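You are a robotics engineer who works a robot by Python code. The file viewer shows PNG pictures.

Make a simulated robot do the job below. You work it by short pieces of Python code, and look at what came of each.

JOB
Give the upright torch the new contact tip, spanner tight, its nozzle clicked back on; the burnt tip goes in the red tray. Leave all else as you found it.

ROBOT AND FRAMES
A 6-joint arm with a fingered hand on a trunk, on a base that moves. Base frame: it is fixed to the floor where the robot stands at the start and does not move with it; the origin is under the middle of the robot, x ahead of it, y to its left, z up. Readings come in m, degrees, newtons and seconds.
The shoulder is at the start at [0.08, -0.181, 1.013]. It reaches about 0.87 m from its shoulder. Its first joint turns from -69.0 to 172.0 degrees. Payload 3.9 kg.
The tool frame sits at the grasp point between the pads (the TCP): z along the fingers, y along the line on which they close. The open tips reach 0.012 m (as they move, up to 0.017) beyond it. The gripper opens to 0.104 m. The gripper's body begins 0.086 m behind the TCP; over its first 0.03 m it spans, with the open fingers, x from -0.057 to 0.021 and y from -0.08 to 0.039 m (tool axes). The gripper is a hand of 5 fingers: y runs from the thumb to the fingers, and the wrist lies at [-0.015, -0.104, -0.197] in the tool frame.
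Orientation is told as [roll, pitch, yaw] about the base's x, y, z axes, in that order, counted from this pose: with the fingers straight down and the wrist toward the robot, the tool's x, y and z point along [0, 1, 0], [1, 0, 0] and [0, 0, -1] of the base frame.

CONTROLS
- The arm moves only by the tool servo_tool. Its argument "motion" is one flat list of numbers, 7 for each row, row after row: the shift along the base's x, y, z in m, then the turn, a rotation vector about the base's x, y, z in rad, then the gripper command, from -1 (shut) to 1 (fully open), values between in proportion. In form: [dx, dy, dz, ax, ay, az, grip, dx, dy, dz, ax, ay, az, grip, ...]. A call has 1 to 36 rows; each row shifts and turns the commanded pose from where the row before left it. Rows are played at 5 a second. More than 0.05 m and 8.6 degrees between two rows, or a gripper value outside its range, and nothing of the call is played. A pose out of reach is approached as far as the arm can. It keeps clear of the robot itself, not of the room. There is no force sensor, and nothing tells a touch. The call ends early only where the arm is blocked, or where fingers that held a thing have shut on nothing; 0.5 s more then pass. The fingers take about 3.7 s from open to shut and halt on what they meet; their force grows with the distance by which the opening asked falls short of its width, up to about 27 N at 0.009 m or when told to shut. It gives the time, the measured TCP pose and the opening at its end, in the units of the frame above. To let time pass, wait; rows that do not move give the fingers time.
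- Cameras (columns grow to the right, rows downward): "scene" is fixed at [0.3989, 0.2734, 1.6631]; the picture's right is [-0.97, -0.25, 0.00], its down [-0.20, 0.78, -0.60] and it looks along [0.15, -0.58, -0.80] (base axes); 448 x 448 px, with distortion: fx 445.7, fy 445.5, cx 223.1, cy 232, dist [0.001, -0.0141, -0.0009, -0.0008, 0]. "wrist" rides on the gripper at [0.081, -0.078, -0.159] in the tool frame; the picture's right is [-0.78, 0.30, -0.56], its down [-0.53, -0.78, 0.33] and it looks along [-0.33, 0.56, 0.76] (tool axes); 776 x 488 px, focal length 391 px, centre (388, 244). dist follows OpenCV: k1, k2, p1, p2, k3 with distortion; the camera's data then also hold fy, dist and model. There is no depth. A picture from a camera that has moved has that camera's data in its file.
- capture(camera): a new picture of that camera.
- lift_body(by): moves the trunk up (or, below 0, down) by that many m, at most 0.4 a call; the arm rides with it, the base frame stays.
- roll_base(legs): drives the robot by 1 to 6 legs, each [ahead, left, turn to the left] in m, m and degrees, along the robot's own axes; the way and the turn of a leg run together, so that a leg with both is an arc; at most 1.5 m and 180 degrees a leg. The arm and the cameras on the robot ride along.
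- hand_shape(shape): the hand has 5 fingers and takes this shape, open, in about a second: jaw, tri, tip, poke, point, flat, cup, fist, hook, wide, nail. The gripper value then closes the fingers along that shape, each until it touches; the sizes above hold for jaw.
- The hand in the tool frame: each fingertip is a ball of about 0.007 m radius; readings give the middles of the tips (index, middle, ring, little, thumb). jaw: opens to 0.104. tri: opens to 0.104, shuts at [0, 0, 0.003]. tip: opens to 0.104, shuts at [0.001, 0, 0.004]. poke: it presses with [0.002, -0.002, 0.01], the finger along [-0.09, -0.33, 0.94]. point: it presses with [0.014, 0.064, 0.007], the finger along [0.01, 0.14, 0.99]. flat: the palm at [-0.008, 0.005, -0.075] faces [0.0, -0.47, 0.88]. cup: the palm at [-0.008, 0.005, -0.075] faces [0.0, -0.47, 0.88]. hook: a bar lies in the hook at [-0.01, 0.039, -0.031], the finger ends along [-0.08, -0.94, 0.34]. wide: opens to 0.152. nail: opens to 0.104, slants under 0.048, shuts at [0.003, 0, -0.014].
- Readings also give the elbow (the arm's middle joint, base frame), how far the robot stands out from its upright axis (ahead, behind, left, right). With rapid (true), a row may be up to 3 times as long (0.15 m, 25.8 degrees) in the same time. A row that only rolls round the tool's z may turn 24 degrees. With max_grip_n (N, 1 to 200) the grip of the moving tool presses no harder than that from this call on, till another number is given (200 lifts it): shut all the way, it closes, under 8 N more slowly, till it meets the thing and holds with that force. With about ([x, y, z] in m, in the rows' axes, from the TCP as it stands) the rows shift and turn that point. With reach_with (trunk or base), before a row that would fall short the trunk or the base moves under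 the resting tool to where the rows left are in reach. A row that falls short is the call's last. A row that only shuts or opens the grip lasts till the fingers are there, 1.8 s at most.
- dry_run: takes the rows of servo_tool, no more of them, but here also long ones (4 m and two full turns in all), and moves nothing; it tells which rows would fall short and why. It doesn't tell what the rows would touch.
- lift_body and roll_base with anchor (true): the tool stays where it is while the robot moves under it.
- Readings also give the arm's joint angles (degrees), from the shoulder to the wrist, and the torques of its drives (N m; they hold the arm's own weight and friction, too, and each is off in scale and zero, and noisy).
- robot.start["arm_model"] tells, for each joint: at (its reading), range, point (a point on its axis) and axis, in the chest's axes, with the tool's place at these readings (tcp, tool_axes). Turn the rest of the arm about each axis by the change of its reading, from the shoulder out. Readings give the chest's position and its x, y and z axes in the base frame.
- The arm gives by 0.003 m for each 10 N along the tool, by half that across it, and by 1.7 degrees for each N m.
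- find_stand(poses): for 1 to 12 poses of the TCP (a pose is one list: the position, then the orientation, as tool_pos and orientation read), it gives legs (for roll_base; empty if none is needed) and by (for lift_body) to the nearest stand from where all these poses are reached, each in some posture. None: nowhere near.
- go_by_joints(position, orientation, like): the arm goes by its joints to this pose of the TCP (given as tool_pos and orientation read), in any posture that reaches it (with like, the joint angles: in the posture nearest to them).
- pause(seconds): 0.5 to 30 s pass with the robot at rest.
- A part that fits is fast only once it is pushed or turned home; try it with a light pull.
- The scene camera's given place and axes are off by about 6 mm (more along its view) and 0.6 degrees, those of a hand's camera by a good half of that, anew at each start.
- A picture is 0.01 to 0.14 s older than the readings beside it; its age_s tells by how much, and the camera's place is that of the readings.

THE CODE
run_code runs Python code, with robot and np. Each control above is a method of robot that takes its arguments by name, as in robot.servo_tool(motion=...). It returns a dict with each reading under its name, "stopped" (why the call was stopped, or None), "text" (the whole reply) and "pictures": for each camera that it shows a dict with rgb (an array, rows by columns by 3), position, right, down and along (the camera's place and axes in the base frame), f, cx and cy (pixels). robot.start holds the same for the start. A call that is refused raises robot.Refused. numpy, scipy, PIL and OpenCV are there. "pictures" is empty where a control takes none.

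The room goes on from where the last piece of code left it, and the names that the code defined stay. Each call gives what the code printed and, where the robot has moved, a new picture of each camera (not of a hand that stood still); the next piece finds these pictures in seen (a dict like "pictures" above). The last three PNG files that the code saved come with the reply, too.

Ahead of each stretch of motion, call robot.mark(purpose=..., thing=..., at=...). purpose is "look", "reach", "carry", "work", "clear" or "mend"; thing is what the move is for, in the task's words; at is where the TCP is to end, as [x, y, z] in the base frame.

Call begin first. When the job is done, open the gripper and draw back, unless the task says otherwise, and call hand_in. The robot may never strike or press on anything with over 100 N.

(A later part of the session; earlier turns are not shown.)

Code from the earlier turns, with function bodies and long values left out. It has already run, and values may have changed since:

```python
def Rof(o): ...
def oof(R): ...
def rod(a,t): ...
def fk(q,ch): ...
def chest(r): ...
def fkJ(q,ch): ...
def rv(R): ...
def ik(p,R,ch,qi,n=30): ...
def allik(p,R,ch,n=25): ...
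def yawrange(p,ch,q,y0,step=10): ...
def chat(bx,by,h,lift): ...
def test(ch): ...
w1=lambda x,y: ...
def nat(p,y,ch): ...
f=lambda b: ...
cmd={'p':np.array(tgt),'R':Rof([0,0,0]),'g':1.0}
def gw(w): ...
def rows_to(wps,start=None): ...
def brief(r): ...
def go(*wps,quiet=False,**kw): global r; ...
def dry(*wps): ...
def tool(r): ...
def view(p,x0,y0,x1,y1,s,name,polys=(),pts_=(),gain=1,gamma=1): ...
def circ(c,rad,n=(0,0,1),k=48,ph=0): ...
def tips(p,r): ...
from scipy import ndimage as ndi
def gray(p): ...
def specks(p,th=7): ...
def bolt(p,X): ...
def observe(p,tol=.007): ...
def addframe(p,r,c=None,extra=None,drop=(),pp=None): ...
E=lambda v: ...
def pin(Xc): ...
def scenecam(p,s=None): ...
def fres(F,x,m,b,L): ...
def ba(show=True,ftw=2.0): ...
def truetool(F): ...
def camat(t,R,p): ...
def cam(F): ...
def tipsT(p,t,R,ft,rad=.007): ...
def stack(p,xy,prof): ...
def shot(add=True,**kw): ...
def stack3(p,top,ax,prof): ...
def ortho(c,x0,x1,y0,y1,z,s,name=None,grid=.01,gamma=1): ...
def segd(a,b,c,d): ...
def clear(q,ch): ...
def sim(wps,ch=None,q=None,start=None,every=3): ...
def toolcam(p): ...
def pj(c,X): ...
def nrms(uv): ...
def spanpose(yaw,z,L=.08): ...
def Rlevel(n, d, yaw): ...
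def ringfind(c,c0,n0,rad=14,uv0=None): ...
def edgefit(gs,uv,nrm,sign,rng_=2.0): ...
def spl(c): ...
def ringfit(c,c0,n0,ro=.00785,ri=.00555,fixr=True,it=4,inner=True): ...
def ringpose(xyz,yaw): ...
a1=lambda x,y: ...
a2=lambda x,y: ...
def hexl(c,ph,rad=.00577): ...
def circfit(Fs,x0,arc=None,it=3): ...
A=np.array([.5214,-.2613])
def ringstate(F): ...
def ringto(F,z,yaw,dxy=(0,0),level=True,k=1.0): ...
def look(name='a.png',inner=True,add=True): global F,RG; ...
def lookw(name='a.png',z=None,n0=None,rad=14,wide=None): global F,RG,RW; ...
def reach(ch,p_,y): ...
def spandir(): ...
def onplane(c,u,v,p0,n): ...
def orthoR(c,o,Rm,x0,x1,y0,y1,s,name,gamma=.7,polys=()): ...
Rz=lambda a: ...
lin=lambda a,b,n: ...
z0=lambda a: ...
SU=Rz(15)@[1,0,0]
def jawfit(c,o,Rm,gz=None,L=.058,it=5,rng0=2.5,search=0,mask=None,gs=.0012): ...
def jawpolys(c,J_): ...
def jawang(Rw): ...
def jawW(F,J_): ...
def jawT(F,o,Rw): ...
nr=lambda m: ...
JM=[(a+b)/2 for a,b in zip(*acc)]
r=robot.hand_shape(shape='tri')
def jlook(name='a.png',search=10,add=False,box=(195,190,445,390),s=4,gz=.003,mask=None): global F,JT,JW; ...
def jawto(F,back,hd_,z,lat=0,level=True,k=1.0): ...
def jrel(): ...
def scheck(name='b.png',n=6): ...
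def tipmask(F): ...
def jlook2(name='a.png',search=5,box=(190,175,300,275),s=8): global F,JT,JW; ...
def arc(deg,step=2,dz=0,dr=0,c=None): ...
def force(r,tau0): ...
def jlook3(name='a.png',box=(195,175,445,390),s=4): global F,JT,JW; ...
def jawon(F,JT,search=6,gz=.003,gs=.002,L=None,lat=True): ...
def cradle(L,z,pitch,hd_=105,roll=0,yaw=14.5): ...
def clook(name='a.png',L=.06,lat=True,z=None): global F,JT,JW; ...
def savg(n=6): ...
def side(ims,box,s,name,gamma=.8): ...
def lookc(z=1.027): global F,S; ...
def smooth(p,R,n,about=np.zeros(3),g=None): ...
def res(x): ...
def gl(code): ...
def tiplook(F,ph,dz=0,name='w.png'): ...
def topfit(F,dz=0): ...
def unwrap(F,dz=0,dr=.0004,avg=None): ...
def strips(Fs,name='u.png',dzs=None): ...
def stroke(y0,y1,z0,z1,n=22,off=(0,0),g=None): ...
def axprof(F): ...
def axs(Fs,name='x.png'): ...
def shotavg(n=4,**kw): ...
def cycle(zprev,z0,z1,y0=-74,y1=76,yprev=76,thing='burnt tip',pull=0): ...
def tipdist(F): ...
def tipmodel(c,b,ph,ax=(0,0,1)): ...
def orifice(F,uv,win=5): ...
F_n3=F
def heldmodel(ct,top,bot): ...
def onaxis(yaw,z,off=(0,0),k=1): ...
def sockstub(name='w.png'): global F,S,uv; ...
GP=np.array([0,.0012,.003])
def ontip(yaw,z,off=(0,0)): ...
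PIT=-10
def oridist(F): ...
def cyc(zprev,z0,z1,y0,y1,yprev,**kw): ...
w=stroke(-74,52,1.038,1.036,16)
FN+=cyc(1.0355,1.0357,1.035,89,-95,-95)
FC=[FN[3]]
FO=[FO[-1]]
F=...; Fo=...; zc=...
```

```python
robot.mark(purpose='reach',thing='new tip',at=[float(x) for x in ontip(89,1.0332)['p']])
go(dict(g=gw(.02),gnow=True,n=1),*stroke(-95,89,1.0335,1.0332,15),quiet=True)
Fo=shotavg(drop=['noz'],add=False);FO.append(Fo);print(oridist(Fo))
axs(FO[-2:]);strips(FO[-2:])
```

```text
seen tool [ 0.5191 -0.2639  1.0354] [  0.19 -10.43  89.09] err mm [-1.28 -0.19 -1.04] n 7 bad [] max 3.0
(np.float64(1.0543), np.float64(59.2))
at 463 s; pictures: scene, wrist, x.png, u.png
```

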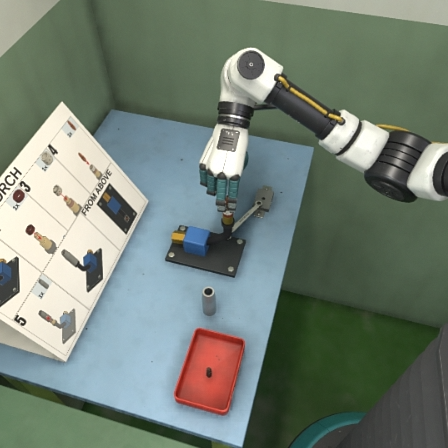

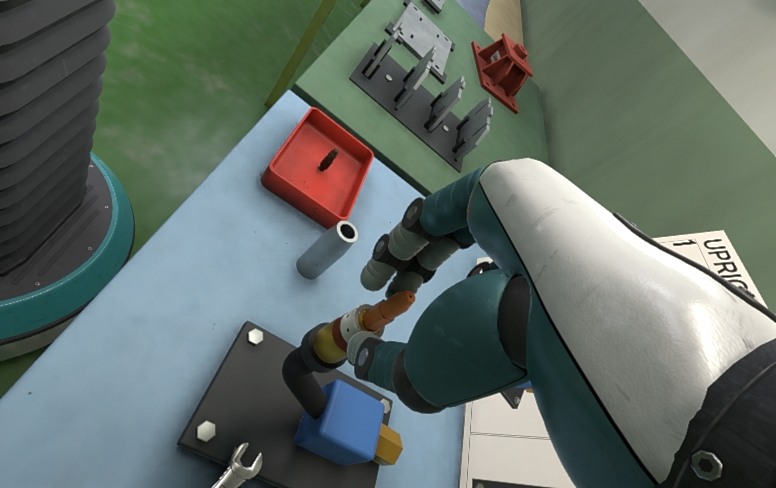

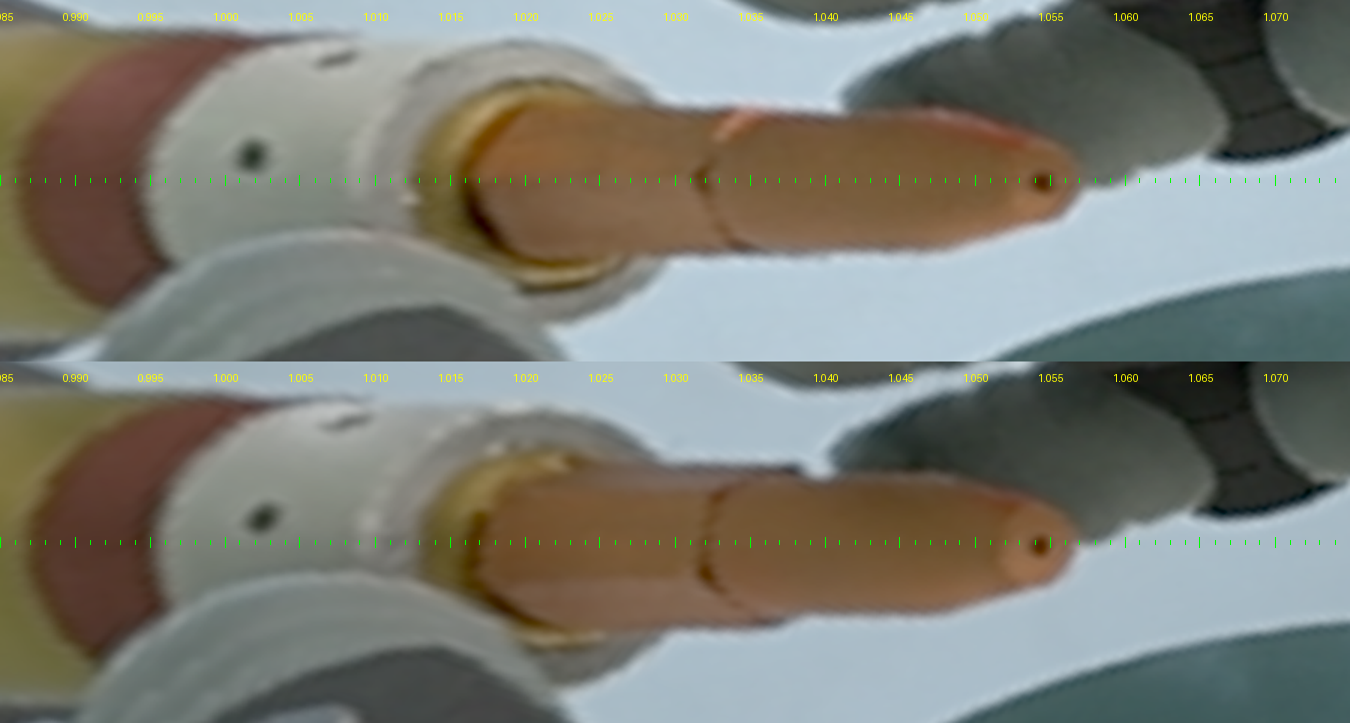

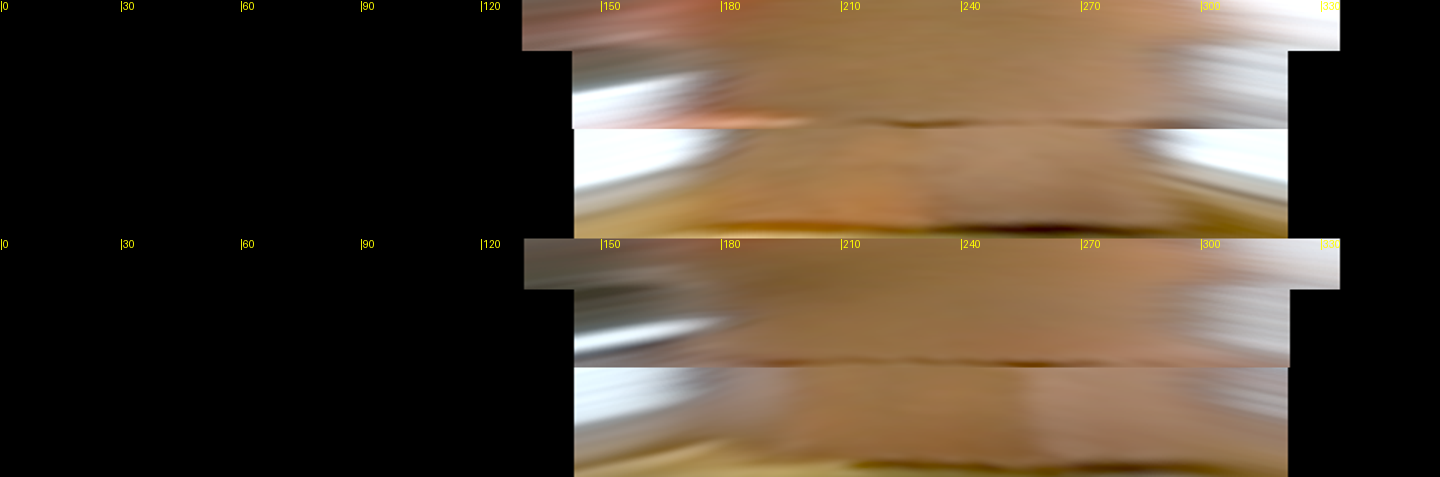

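```python
def ontip(yaw,z,off=(0,0)):
    Rr=Rof([0,PIT,yaw]);e=np.array([np.interp(yaw,[-95,0,89],v) for v in ([.0015,.0002,-.001],[.001,.0005,-.0002],[-.0005,-.0005,-.0005])])
    return dict(p=np.array([A[0]+off[0],A[1]+off[1],z])-Rr@GP-e,R=Rr)
robot.mark(purpose='work',thing='new tip',at=[float(x) for x in ontip(-22,1.0328)['p']])
go(dict(ontip(89,1.033),n=1,g=gw(.014),gnow=True),dict(g=-1,gnow=True,n=1),*stroke(89,-22,1.033,1.0328,14),max_grip_n=10)
print([r['fingertips'][i] for i in (0,1,4)])
robot.mark(purpose='clear',thing='new tip',at=[.518,-.265,1.075])
go(dict(g=gw(.024),gnow=True,n=1),dict(p=cmd['p']+[0,0,.012],n=2))
Fo=shotavg(drop=['noz'],add=False);FO.append(Fo);print(oridist(Fo));F_ft=Fo
axs(FO[-2:]);strips(FO[-2:])
```

```text
t 467.0 stopped None pos [0.5176, -0.2617, 1.0375] ori [0.1, -10.2, -22.0] w 0.0059 
 q [10.9, 17.8, 0.0, 118.5, -3.3, -86.8, 27.9] tau [11.15, 5.18, -0.05, 4.32, -2.34, 0.38, -0.03]
[[0.0093, 0.0093, 0.0027], [-0.0088, 0.0083, 0.0038], [-0.0016, -0.0061, 0.0009]]
t 468.9 stopped None pos [0.5168, -0.2619, 1.0459] ori [-0.3, -10.0, -21.9] w 0.0239 
 q [12.1, 18.0, 0.0, 119.2, -3.0, -88.9, 27.2] tau [11.28, 3.91, -0.46, 4.01, -1.05, 0.4, 0.17]
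seen tool [ 0.5172 -0.2626  1.0462] [ -0.26 -10.07 -21.84] err mm [-2.12 -1.3  -1.85] n 9 bad [] max 1.2
(np.float64(1.0535), np.float64(59.1))
at 469 s; pictures: scene, wrist, x.png, u.png
```

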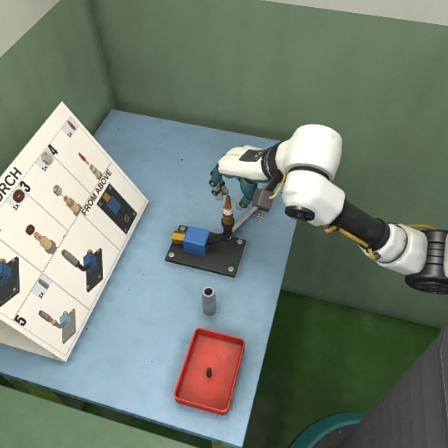

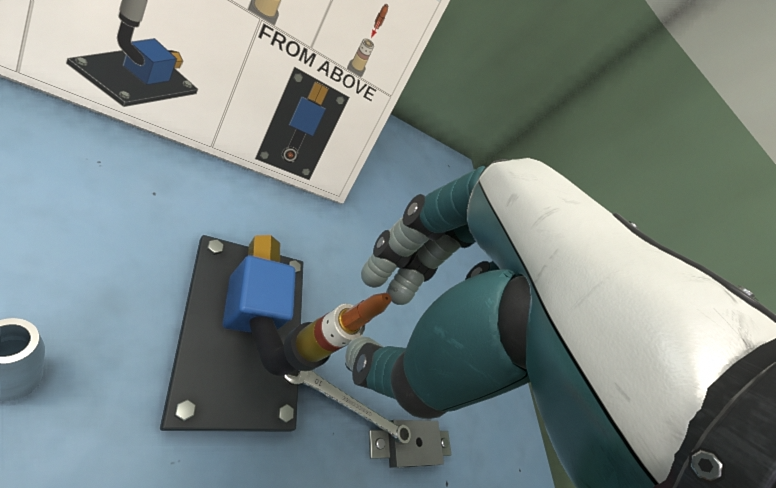

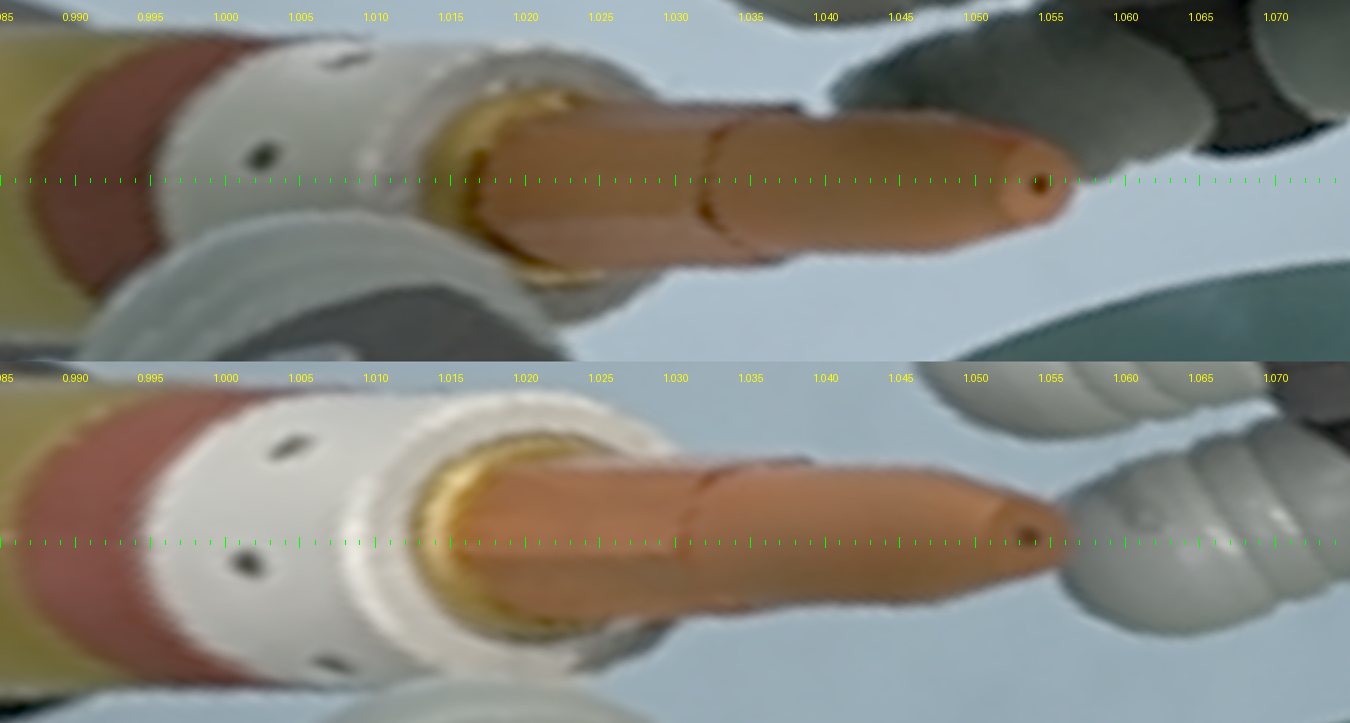

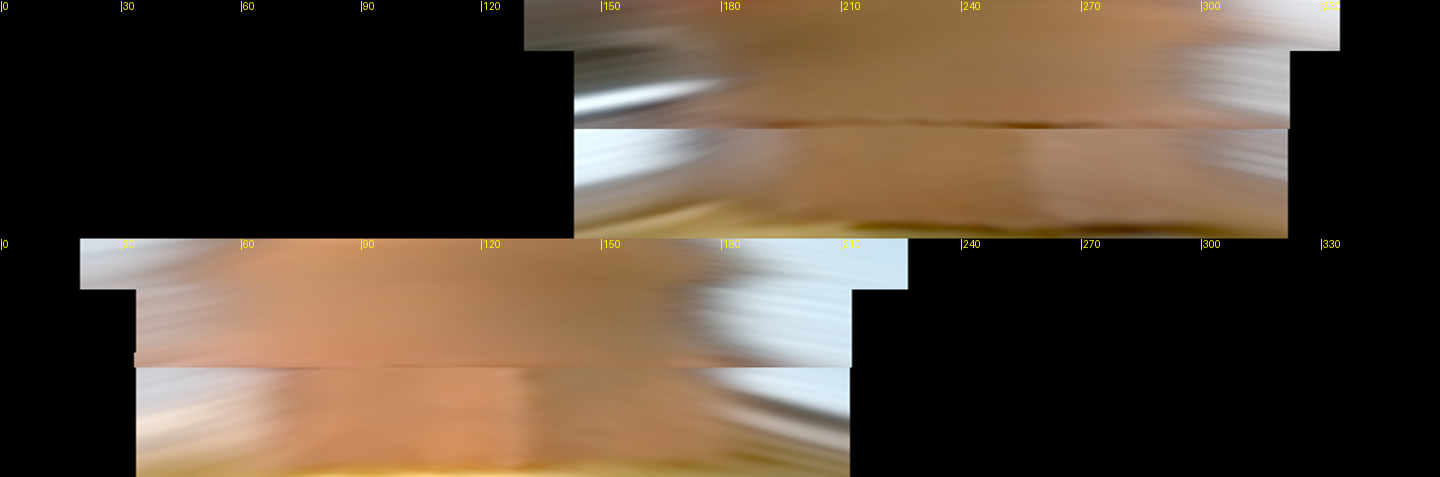

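```python
t,R=truetool(F_ft);cmd['p']=t-[.0005,.0006,-.001]
robot.mark(purpose='work',thing='new tip',at=[float(x) for x in ontip(-52,1.0328)['p']])
go(dict(ontip(-17,1.033),n=3,g=gw(.016)),quiet=True)
Fa=shotavg(drop=['noz'],add=False)
go(dict(g=-1,gnow=True,n=1),*stroke(-17,-52,1.033,1.0329,6),max_grip_n=10)
print([r['fingertips'][i] for i in (0,1,4)])
robot.mark(purpose='clear',thing='new tip',at=[.518,-.265,1.075])
go(dict(g=gw(.024),gnow=True,n=1),dict(p=cmd['p']+[0,0,.012],o=[0,-10,-45],n=2))
Fo=shotavg(drop=['noz'],add=False);FO.append(Fo);print(oridist(Fa),oridist(Fo))
axs([Fa,Fo]);strips([Fa,Fo])
```

```text
seen tool [ 0.5202 -0.2608  1.0361] [ -0.11  -9.84 -16.95] err mm [ 0.85  0.63 -0.11] n 8 bad [] max 1.7
t 472.7 stopped None pos [0.5216, -0.259, 1.0363] ori [-0.3, -10.3, -51.8] w 0.0011 
 q [19.5, 2.5, 0.0, 105.9, -34.9, -93.5, 42.5] tau [13.89, 2.58, -0.31, 4.66, -1.91, 0.59, 0.2]
[[0.0082, 0.0051, 0.0031], [-0.0078, 0.0094, 0.0045], [-0.003, -0.0085, 0.0028]]
t 474.6 stopped None pos [0.5201, -0.2587, 1.0483] ori [-0.3, -10.0, -44.9] w 0.0257 
 q [19.1, 4.8, 0.0, 110.0, -28.9, -93.9, 36.6] tau [13.1, 1.57, -0.07, 4.33, -1.27, 0.49, 0.11]
seen tool [ 0.5204 -0.2602  1.0485] [ -0.35 -10.06 -44.85] err mm [0.98 0.57 0.36] n 9 bad ['s13'] max 1.7
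(np.float64(1.0537), np.float64(58.6)) (np.float64(1.0536), np.float64(59.4))
at 475 s; pictures: scene, wrist, x.png, u.png
```

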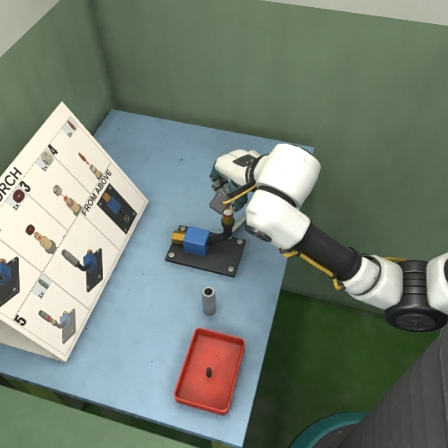

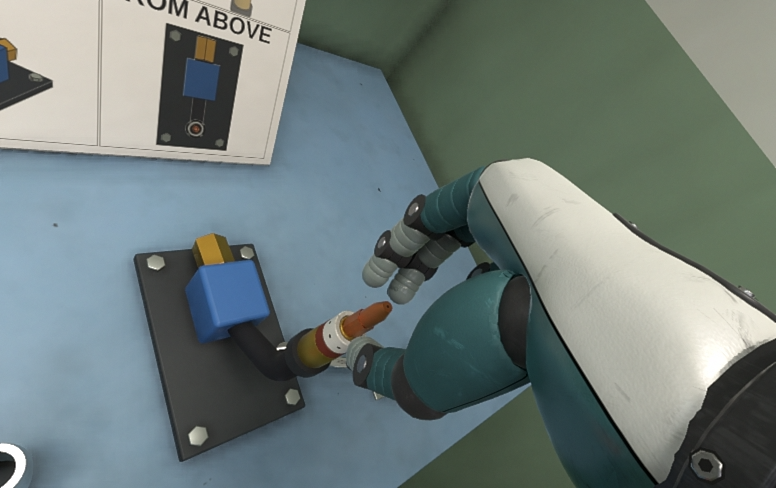

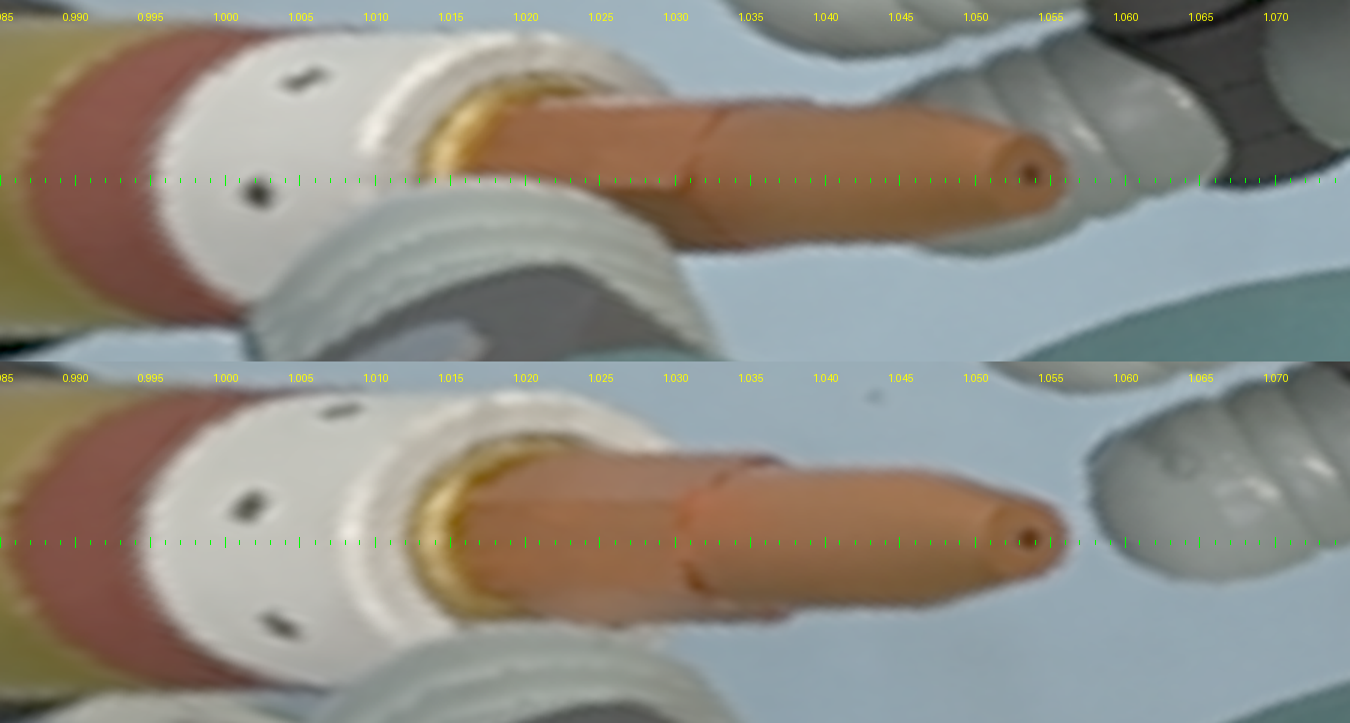

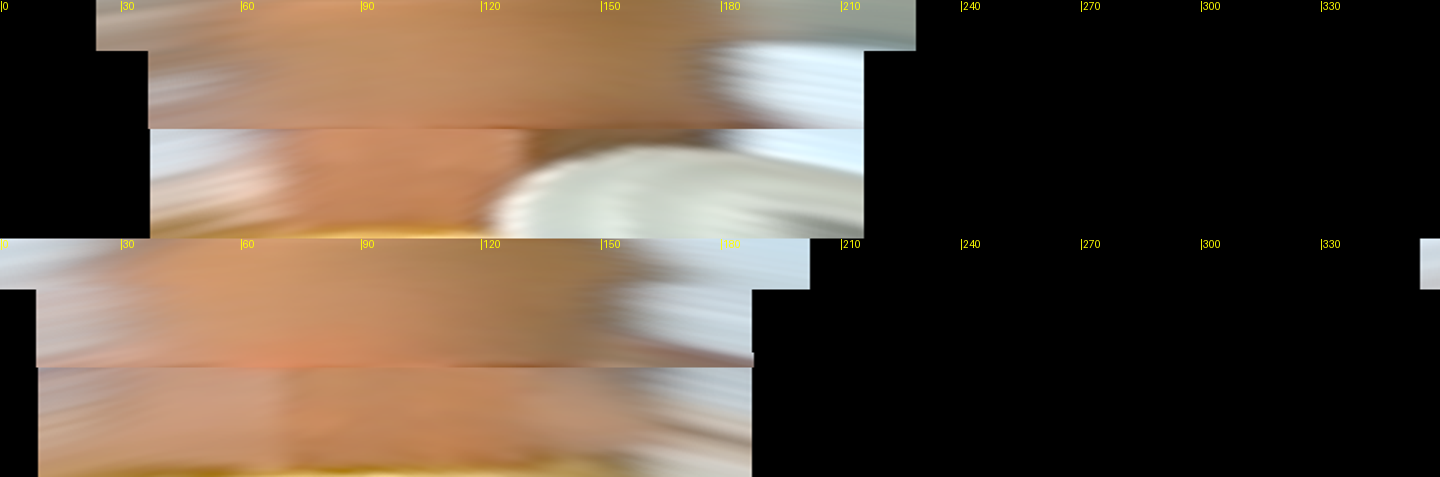

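```python
JM_old=[m.copy() for m in JM];SU_old=SU.copy()
JM=[m*[1,-1,1] for m in JM_old];SU=SU_old*[1,-1,1]
lat_=np.array([-SU[1],SU[0],0]);e5=JM[5];JM[5]=e5-2*np.outer(e5@lat_,lat_)-lat_*.001
c=cam(F_n3)
rg=ringfit(c,[.485,-.416,.8696],[0,0,1],fixr=False);print(rg)
J_=jawfit(c,[.537,-.305,.865],Rz(80),search=8,gz=.8645,L=.06,gs=.0003);print(J_[0],jawang(J_[1]),J_[2],J_[0]+J_[1]@(-.1215*SU))
view(c,0,160,330,345,4.5,'w.png',jawpolys(c,J_)+[pj(c,circ(rg[0],.00785))],gamma=.7)
ortho(c,.46,.56,-.43,-.285,.8655,8000,'o.png')
```

```text
(array([ 0.4847, -0.4158,  0.8696]), array([-0.0138,  0.004 ,  0.9999]), array([7.7063, 5.8714]), 1.33)
[ 0.5383 -0.3054  0.8624] shank hd 64.2 jaw hd 79.2 pitch(up) -4.1 roll 2.4 1.29 [ 0.4855 -0.4145  0.8712]
at 475 s; pictures: w.png, o.png
```

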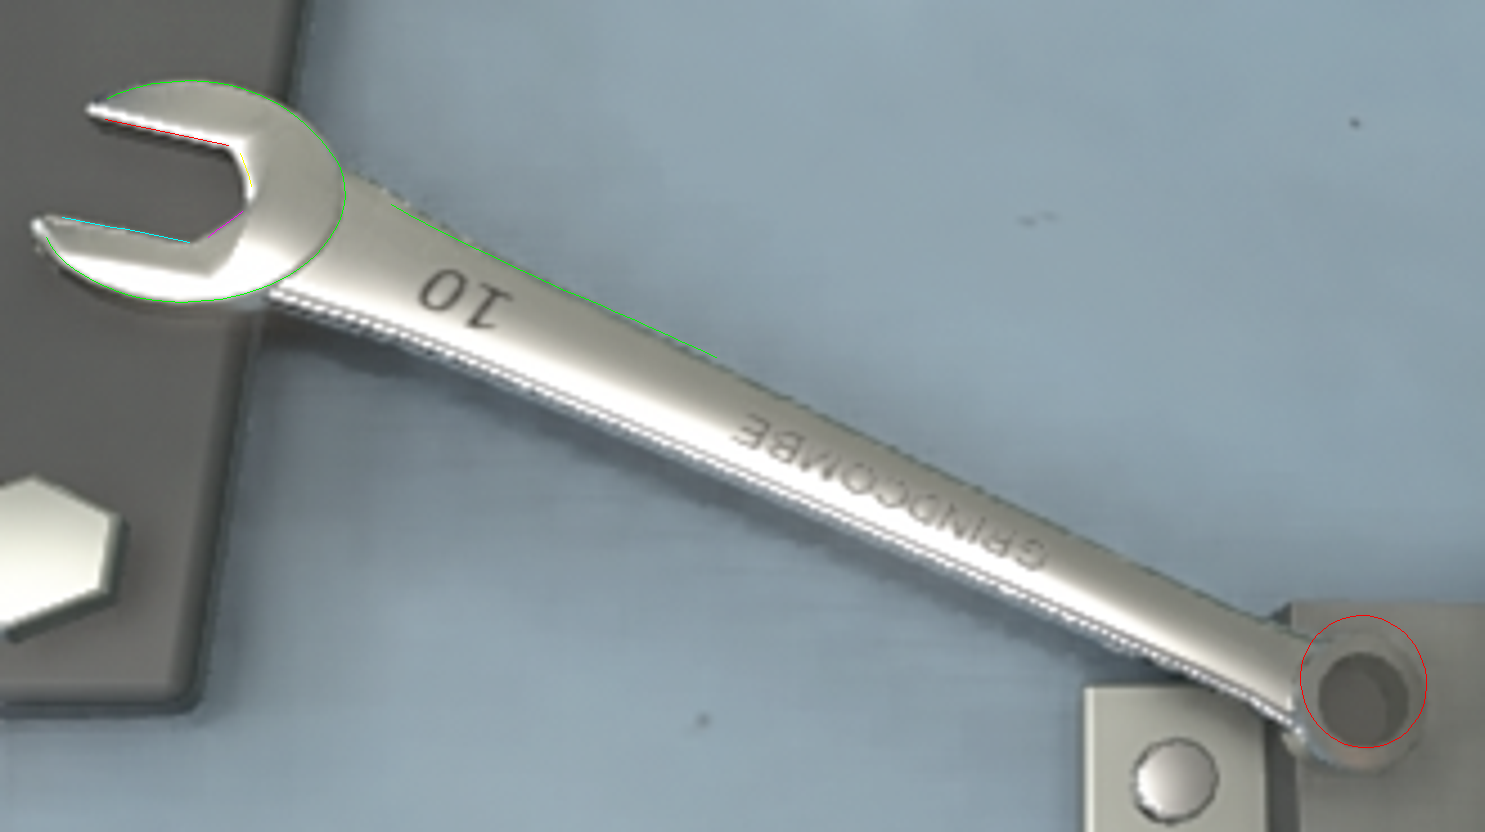

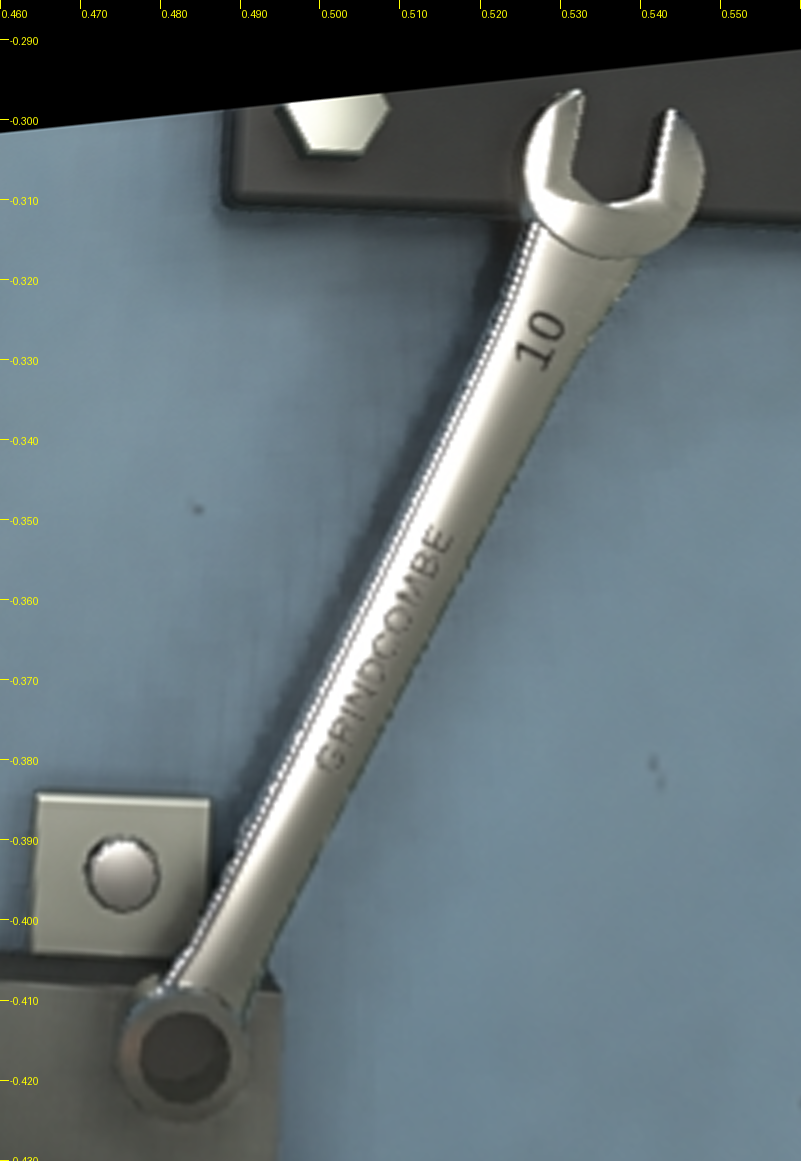

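```python
LG=.080;PG=np.array([.5024,-.3771,.8677]);OG=[-1.5,-3,-26]
W=[dict(p=[.519,-.262,1.07],o=[0,-8,-43],n=2),dict(p=[.505,-.33,1.062],o=[0,-5,-34]),dict(p=[.497,-.372,1.0],o=[-1,-4,-27]),dict(p=PG+[0,0,.025],o=OG),dict(p=PG+[0,0,.005],n=3)]
sim(W,every=2)
robot.mark(purpose='reach',thing='spanner',at=[float(x) for x in PG])
go(*W)
F=shotavg(add=False,drop=['b3']);c=cam(F);t,R=truetool(F)
J_=jawfit(c,[.5372,-.305,.865],E(Rz(64)@[0,.026,0])@Rz(79),search=6,gz=.8649,L=.08,gs=.0003);print(J_[0],jawang(J_[1]),J_[2]);JT=jawT(F,J_[0],J_[1]);print('grip pt',JT[0]+JT[1]@(-LG*SU-[0,0,.0022]),[r['fingertips'][i] for i in (0,1,4)])
view(c,170,170,470,400,4,'w.png',jawpolys(c,J_),pts_=[pj(c,t+R@np.array(r['fingertips'][i])) for i in(0,1,4)],gamma=.7)
```

```text
[ 0.5192 -0.2614  1.0591] [ -0.  -9. -44.] [ 20.   7.   0. 111. -25. -96.  36.] e 0.0 m 18 sv 0.114 [214, 176, 179, 52, 167]
[ 0.5143 -0.2847  1.0673] [ -0.  -7. -40.] [ 20.  15.   0. 114. -14. -99.  36.] e 0.0 m 15 sv 0.098 [203, 170, 177, 63, 160]
[ 0.505 -0.33   1.062] [  0.  -5. -34.] [ 13.  33.   0. 116.   7. -95.  42.] e 0.0 m 19 sv 0.074 [229, 166, 166, 81, 141]
[ 0.501 -0.351  1.031] [ -1.  -5. -30.] [  7.  39.   0. 114.  13. -86.  44.] e 0.0 m 28 sv 0.071 [258, 146, 146, 77, 111]
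[ 0.497 -0.372  1.   ] [ -1.  -4. -27.] [  2.  44.   0. 110.  17. -77.  44.] e 0.0 m 33 sv 0.072 [283, 133, 133, 85, 85]
[ 0.4992 -0.374   0.9571] [ -1.  -4. -27.] [  1.  39.   0. 105.  14. -72.  40.] e 0.0 m 39 sv 0.091 [279, 107, 107, 81, 52]
[ 0.5013 -0.3761  0.9142] [ -1.  -3. -26.] [  1.  34.   0.  98.  10. -66.  37.] e 0.0 m 45 sv 0.11 [277, 90, 90, 82, 31]
[ 0.5024 -0.3771  0.886 ] [ -1.  -3. -26.] [  2.  32.   0.  93.   9. -62.  36.] e 0.0 m 50 sv 0.121 [275, 85, 85, 82, 28]
[ 0.5024 -0.3771  0.8727] [ -1.  -3. -26.] [  2.  31.   0.  91.   8. -60.  35.] e 0.0 m 52 sv 0.126 [275, 85, 85, 82, 29]
t 478.4 stopped None pos [0.503, -0.377, 0.8727] ori [-1.7, -3.1, -26.0] w 0.0257 
 q [2.0, 30.3, 0.0, 92.0, 6.7, -60.3, 35.5] tau [9.04, 6.34, -0.45, 5.14, -1.4, 0.41, 0.14]
seen tool [ 0.5034 -0.3778  0.8728] [ -1.72  -3.15 -25.98] err mm [ 0.95 -0.74  0.09] n 3 bad [] max 1.9
[ 0.5377 -0.3056  0.8637] shank hd 64.9 jaw hd 79.9 pitch(up) -2.4 roll 1.3 1.07
grip pt [0.0002 0.0001 0.0079] [[0.008, 0.0193, 0.0036], [-0.0081, 0.0191, 0.0049], [0.0005, -0.0202, 0.0031]]
at 478 s; pictures: scene, wrist, w.png
```

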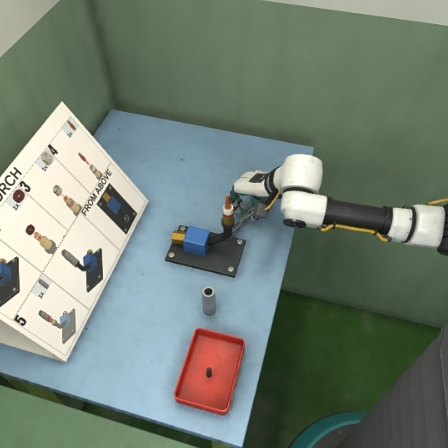

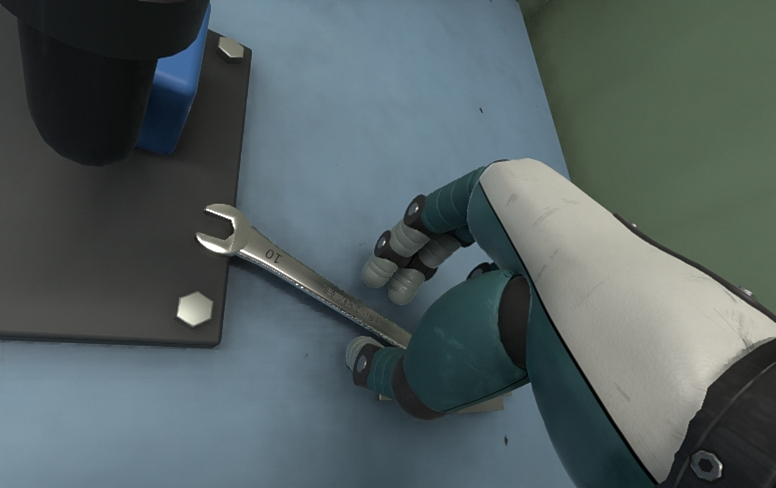

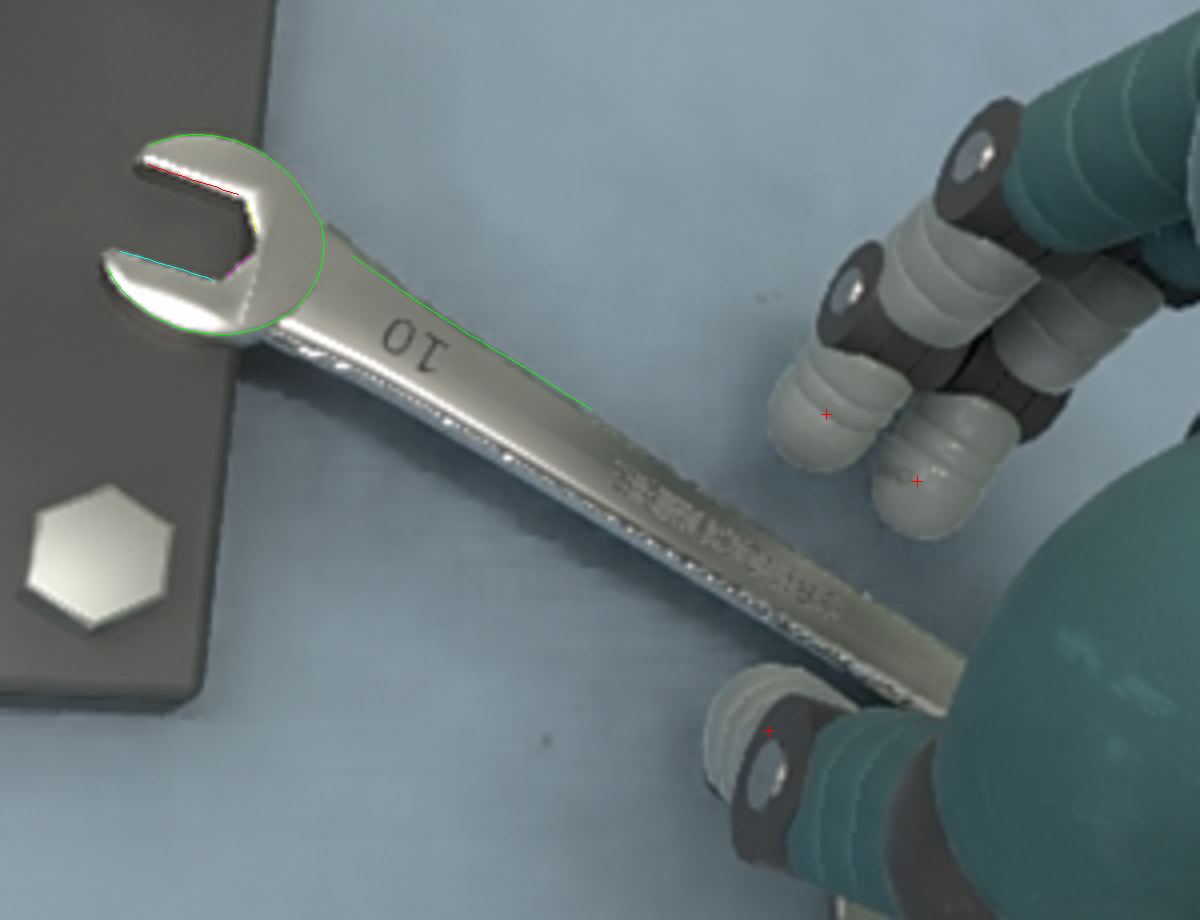

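```python
go(dict(p=cmd['p']+[0,0,-.0052],g=gw(.019),n=2),quiet=True)
F=shot(add=False,drop=['b3']);t,R=truetool(F);dz=.8675-t[2];print(dz)
w=[dict(p=cmd['p']+[0,0,dz],n=1)] if abs(dz)>.0005 else []
go(*w,dict(g=-1,gnow=True,n=1),max_grip_n=7)
F=shot(add=False,drop=['b3']);JT=jawT(F,J_[0],J_[1]);jlook('a.png',box=(170,170,470,400))
robot.mark(purpose='carry',thing='spanner',at=[.56,-.331,1.032])
go(dict(p=cmd['p']+[0,0,.012],n=4))
jlook('w.png',box=(170,170,470,400))
```

```text
seen tool [ 0.5034 -0.3776  0.8676] [ -1.73  -3.18 -25.99] err mm [ 1.01 -0.53  0.08] n 3 bad [] max 1.5
-8.144409202914815e-05
t 480.8 stopped None pos [0.5041, -0.3776, 0.8679] ori [-1.7, -3.1, -26.0] w 0.0078 
 q [2.0, 29.9, 0.0, 91.1, 6.3, -59.5, 35.4] tau [9.23, 6.36, -0.43, 4.75, -1.21, 0.22, 0.03]
seen tool [ 0.5034 -0.3779  0.8678] [ -1.76  -3.2  -25.99] err mm [ 1.04 -0.78  0.27] n 4 bad [] max 1.4
seen tool [ 0.5034 -0.3779  0.8678] [ -1.76  -3.2  -25.99] err mm [ 1.03 -0.78  0.26] n 4 bad [] max 1.4
jaw tool [ 0.08   -0.0003  0.0016] world [ 0.5384 -0.306   0.8637] shank hd 64.6 jaw hd 79.6 pitch(up) -2.6 roll 0.1 1.07 grip pt [-0.      0.0006  0.0027] 
 tips [[0.0093, 0.0108, 0.0043], [-0.0089, 0.0103, 0.0043], [0.0006, -0.0126, 0.0031]]
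t 482.0 stopped None pos [0.504, -0.3763, 0.8783] ori [-1.7, -3.2, -26.1] w 0.0082 
 q [1.8, 30.7, 0.0, 93.1, 6.9, -61.4, 35.7] tau [9.71, 6.64, 0.0, 5.18, -1.2, 0.32, 0.15]
seen tool [ 0.5031 -0.3769  0.8787] [ -1.79  -3.19 -26.  ] err mm [ 0.72  0.15 -0.78] n 4 bad [] max 1.3
jaw tool [ 0.0799 -0.      0.0017] world [ 0.5383 -0.3054  0.8745] shank hd 64.0 jaw hd 79.0 pitch(up) -2.7 roll 0.1 1.16 grip pt [-0.0002  0.0001  0.0026] 
 tips [[0.0093, 0.0108, 0.0043], [-0.0088, 0.0087, 0.0038], [0.0006, -0.0126, 0.0031]]
at 482 s; pictures: scene, wrist, a.png, w.png
```

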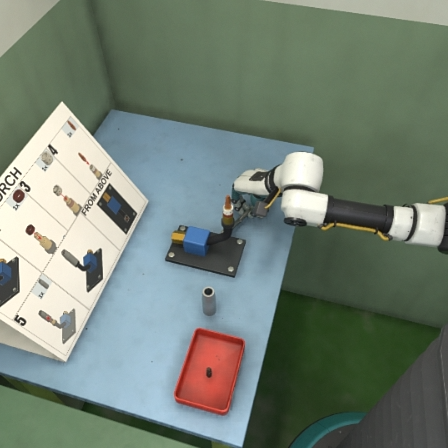

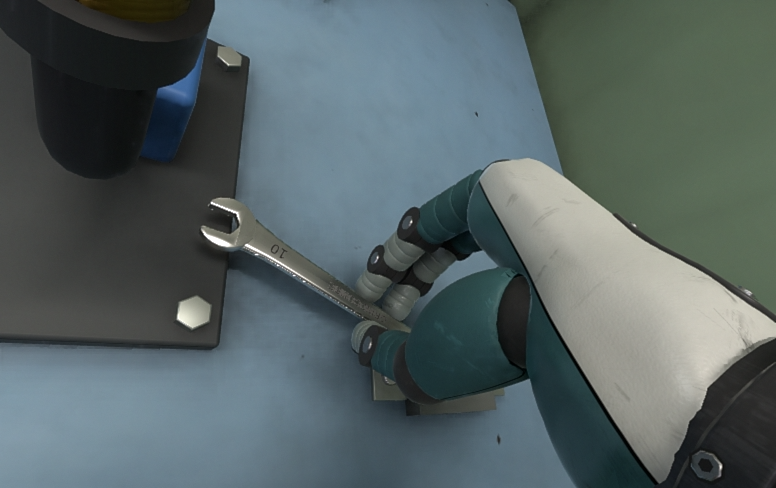

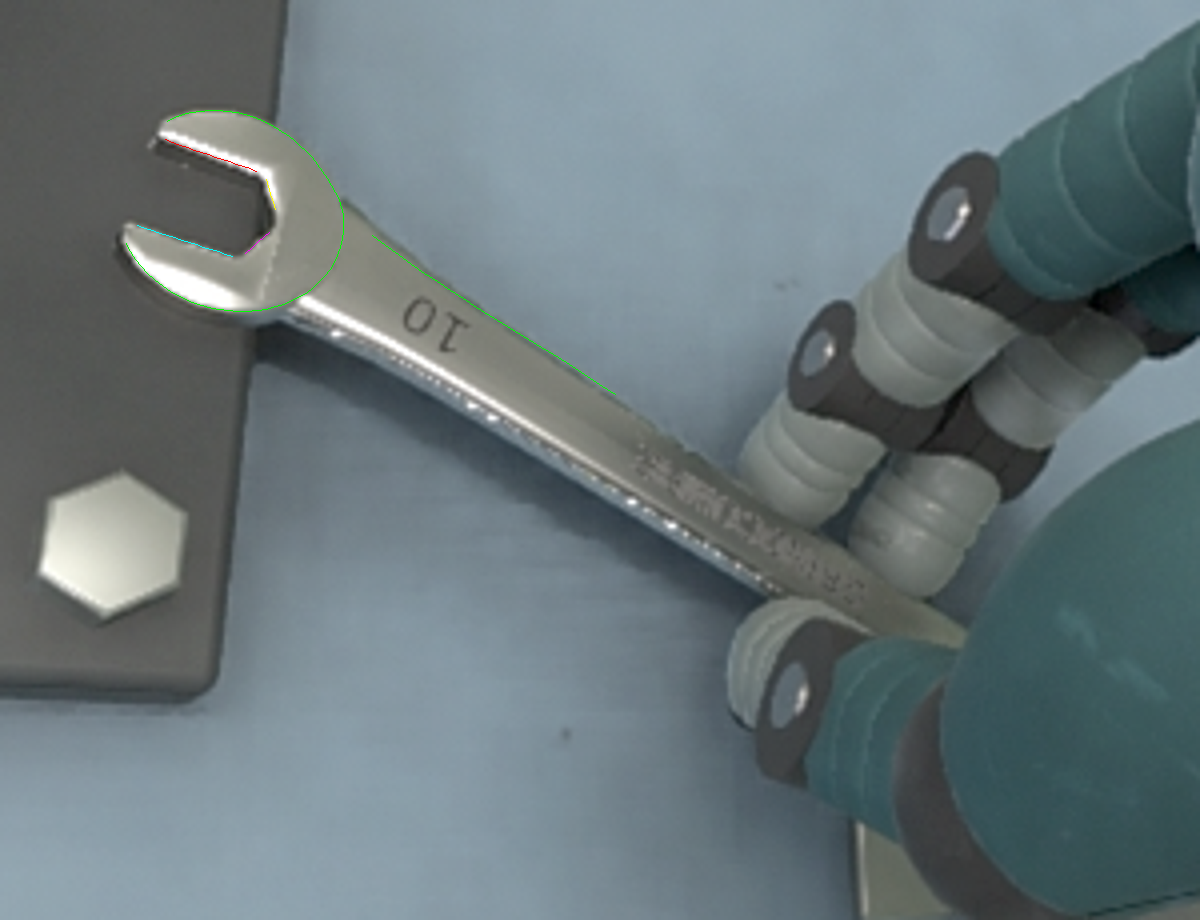

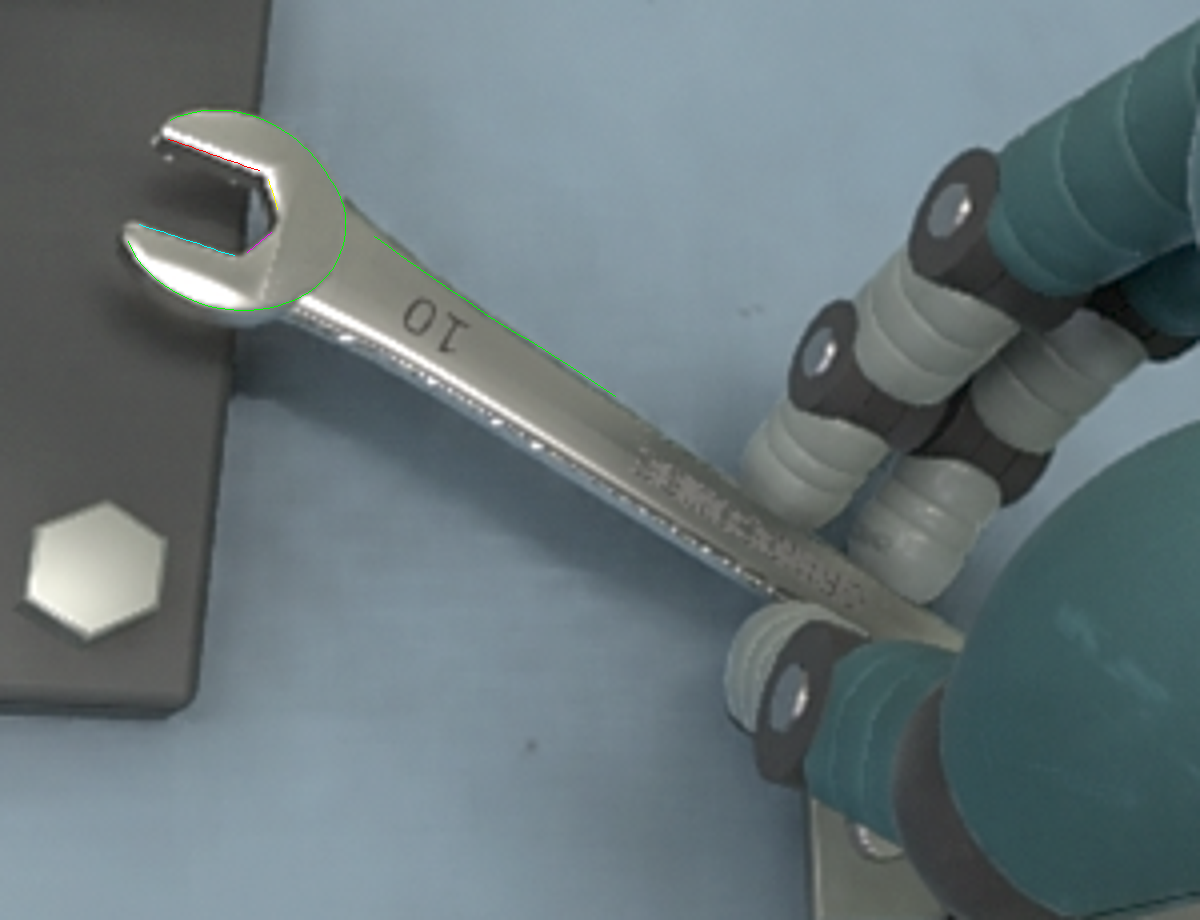

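```python
w1=jawto(F,.045,134,1.022,k=0);w2=jawto(F,.022,134,1.0325,k=0);print(oof(w2['R']),w2['p'])
W=[dict(p=cmd['p']+[0,-.003,.012],n=1),dict(p=cmd['p']+[.004,-.01,.06],n=3),dict(w1,n=12),dict(w2,n=4)]
sim(W,every=3)
go(*W)
jlook2('w.png',search=10,box=(165,160,305,275),s=8);scheck('s.png');TAU0=np.array(r['joint torques']);JT0=JT
```

```text
[ 1.2253 -2.8704 28.8516] [ 0.5752 -0.3471  1.0329]
[ 0.5024 -0.3801  0.8915] [ -2.  -3. -26.] [  2.  33.   0.  94.   9. -62.  36.] e 0.0 m 49 sv 0.119 [276, 86, 86, 84, 29]
[ 0.5064 -0.3871  0.9395] [ -2.  -3. -26.] [  3.  38.   0. 100.  14. -69.  37.] e 0.0 m 44 sv 0.1 [272, 94, 94, 89, 36]
[ 0.5276 -0.3812  0.9602] [ -1.  -3. -12.] [  6.  42.   0.  98.  27. -66.  23.] e 0.0 m 45 sv 0.095 [263, 101, 101, 87, 55]
[ 0.5488 -0.3754  0.9809] [-0. -3.  1.] [ 13.  44.   0.  95.  41. -66.   5.] e 0.0 m 48 sv 0.093 [248, 116, 116, 88, 75]
[ 0.57   -0.3695  1.0017] [ 1. -3. 15.] [ 22.  44.   0.  87.  53. -71. -13.] e 0.0 m 43 sv 0.09 [224, 140, 140, 95, 97]
[ 0.5912 -0.3636  1.0224] [ 1. -3. 29.] [ 33.  41.   0.  76.  60. -80. -32.] e 0.0 m 35 sv 0.082 [193, 162, 170, 109, 120]
[ 0.5792 -0.3512  1.0303] [ 1. -3. 29.] [ 30.  43.   0.  83.  61. -80. -28.] e 0.0 m 35 sv 0.086 [206, 166, 171, 97, 125]
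[ 0.5752 -0.3471  1.0329] [ 1. -3. 29.] [ 29.  43.   0.  85.  61. -80. -26.] e 0.0 m 35 sv 0.086 [211, 168, 171, 94, 127]
t 486.4 stopped None pos [0.5771, -0.3467, 1.0313] ori [1.1, -2.9, 28.9] w 0.0081 
 q [28.3, 43.3, 0.0, 85.9, 60.8, -79.9, -25.7] tau [14.57, 7.44, -0.49, 3.94, -0.31, 0.41, 0.08]
seen tool [ 0.5779 -0.3466  1.0318] [ 1.11 -2.89 28.95] err mm [ 2.65  0.45 -1.1 ] n 12 bad [] max 4.4
jaw tool [0.0796 0.0001 0.0058] world [ 0.5396 -0.2768  1.0275] shank hd 117.9 jaw hd 132.9 pitch(up) -2.5 roll 0.0 1.07 grip pt [-0.0004 -0.0013  0.003 ] 
 tips [[0.0079, 0.0101, 0.0035], [-0.0082, 0.0092, 0.003], [-0.0006, -0.0124, 0.0032]]
axis in jaw frame mm [23.78  2.8 ] top z 1.0275
at 486 s; pictures: scene, wrist, w.png, s.png
```

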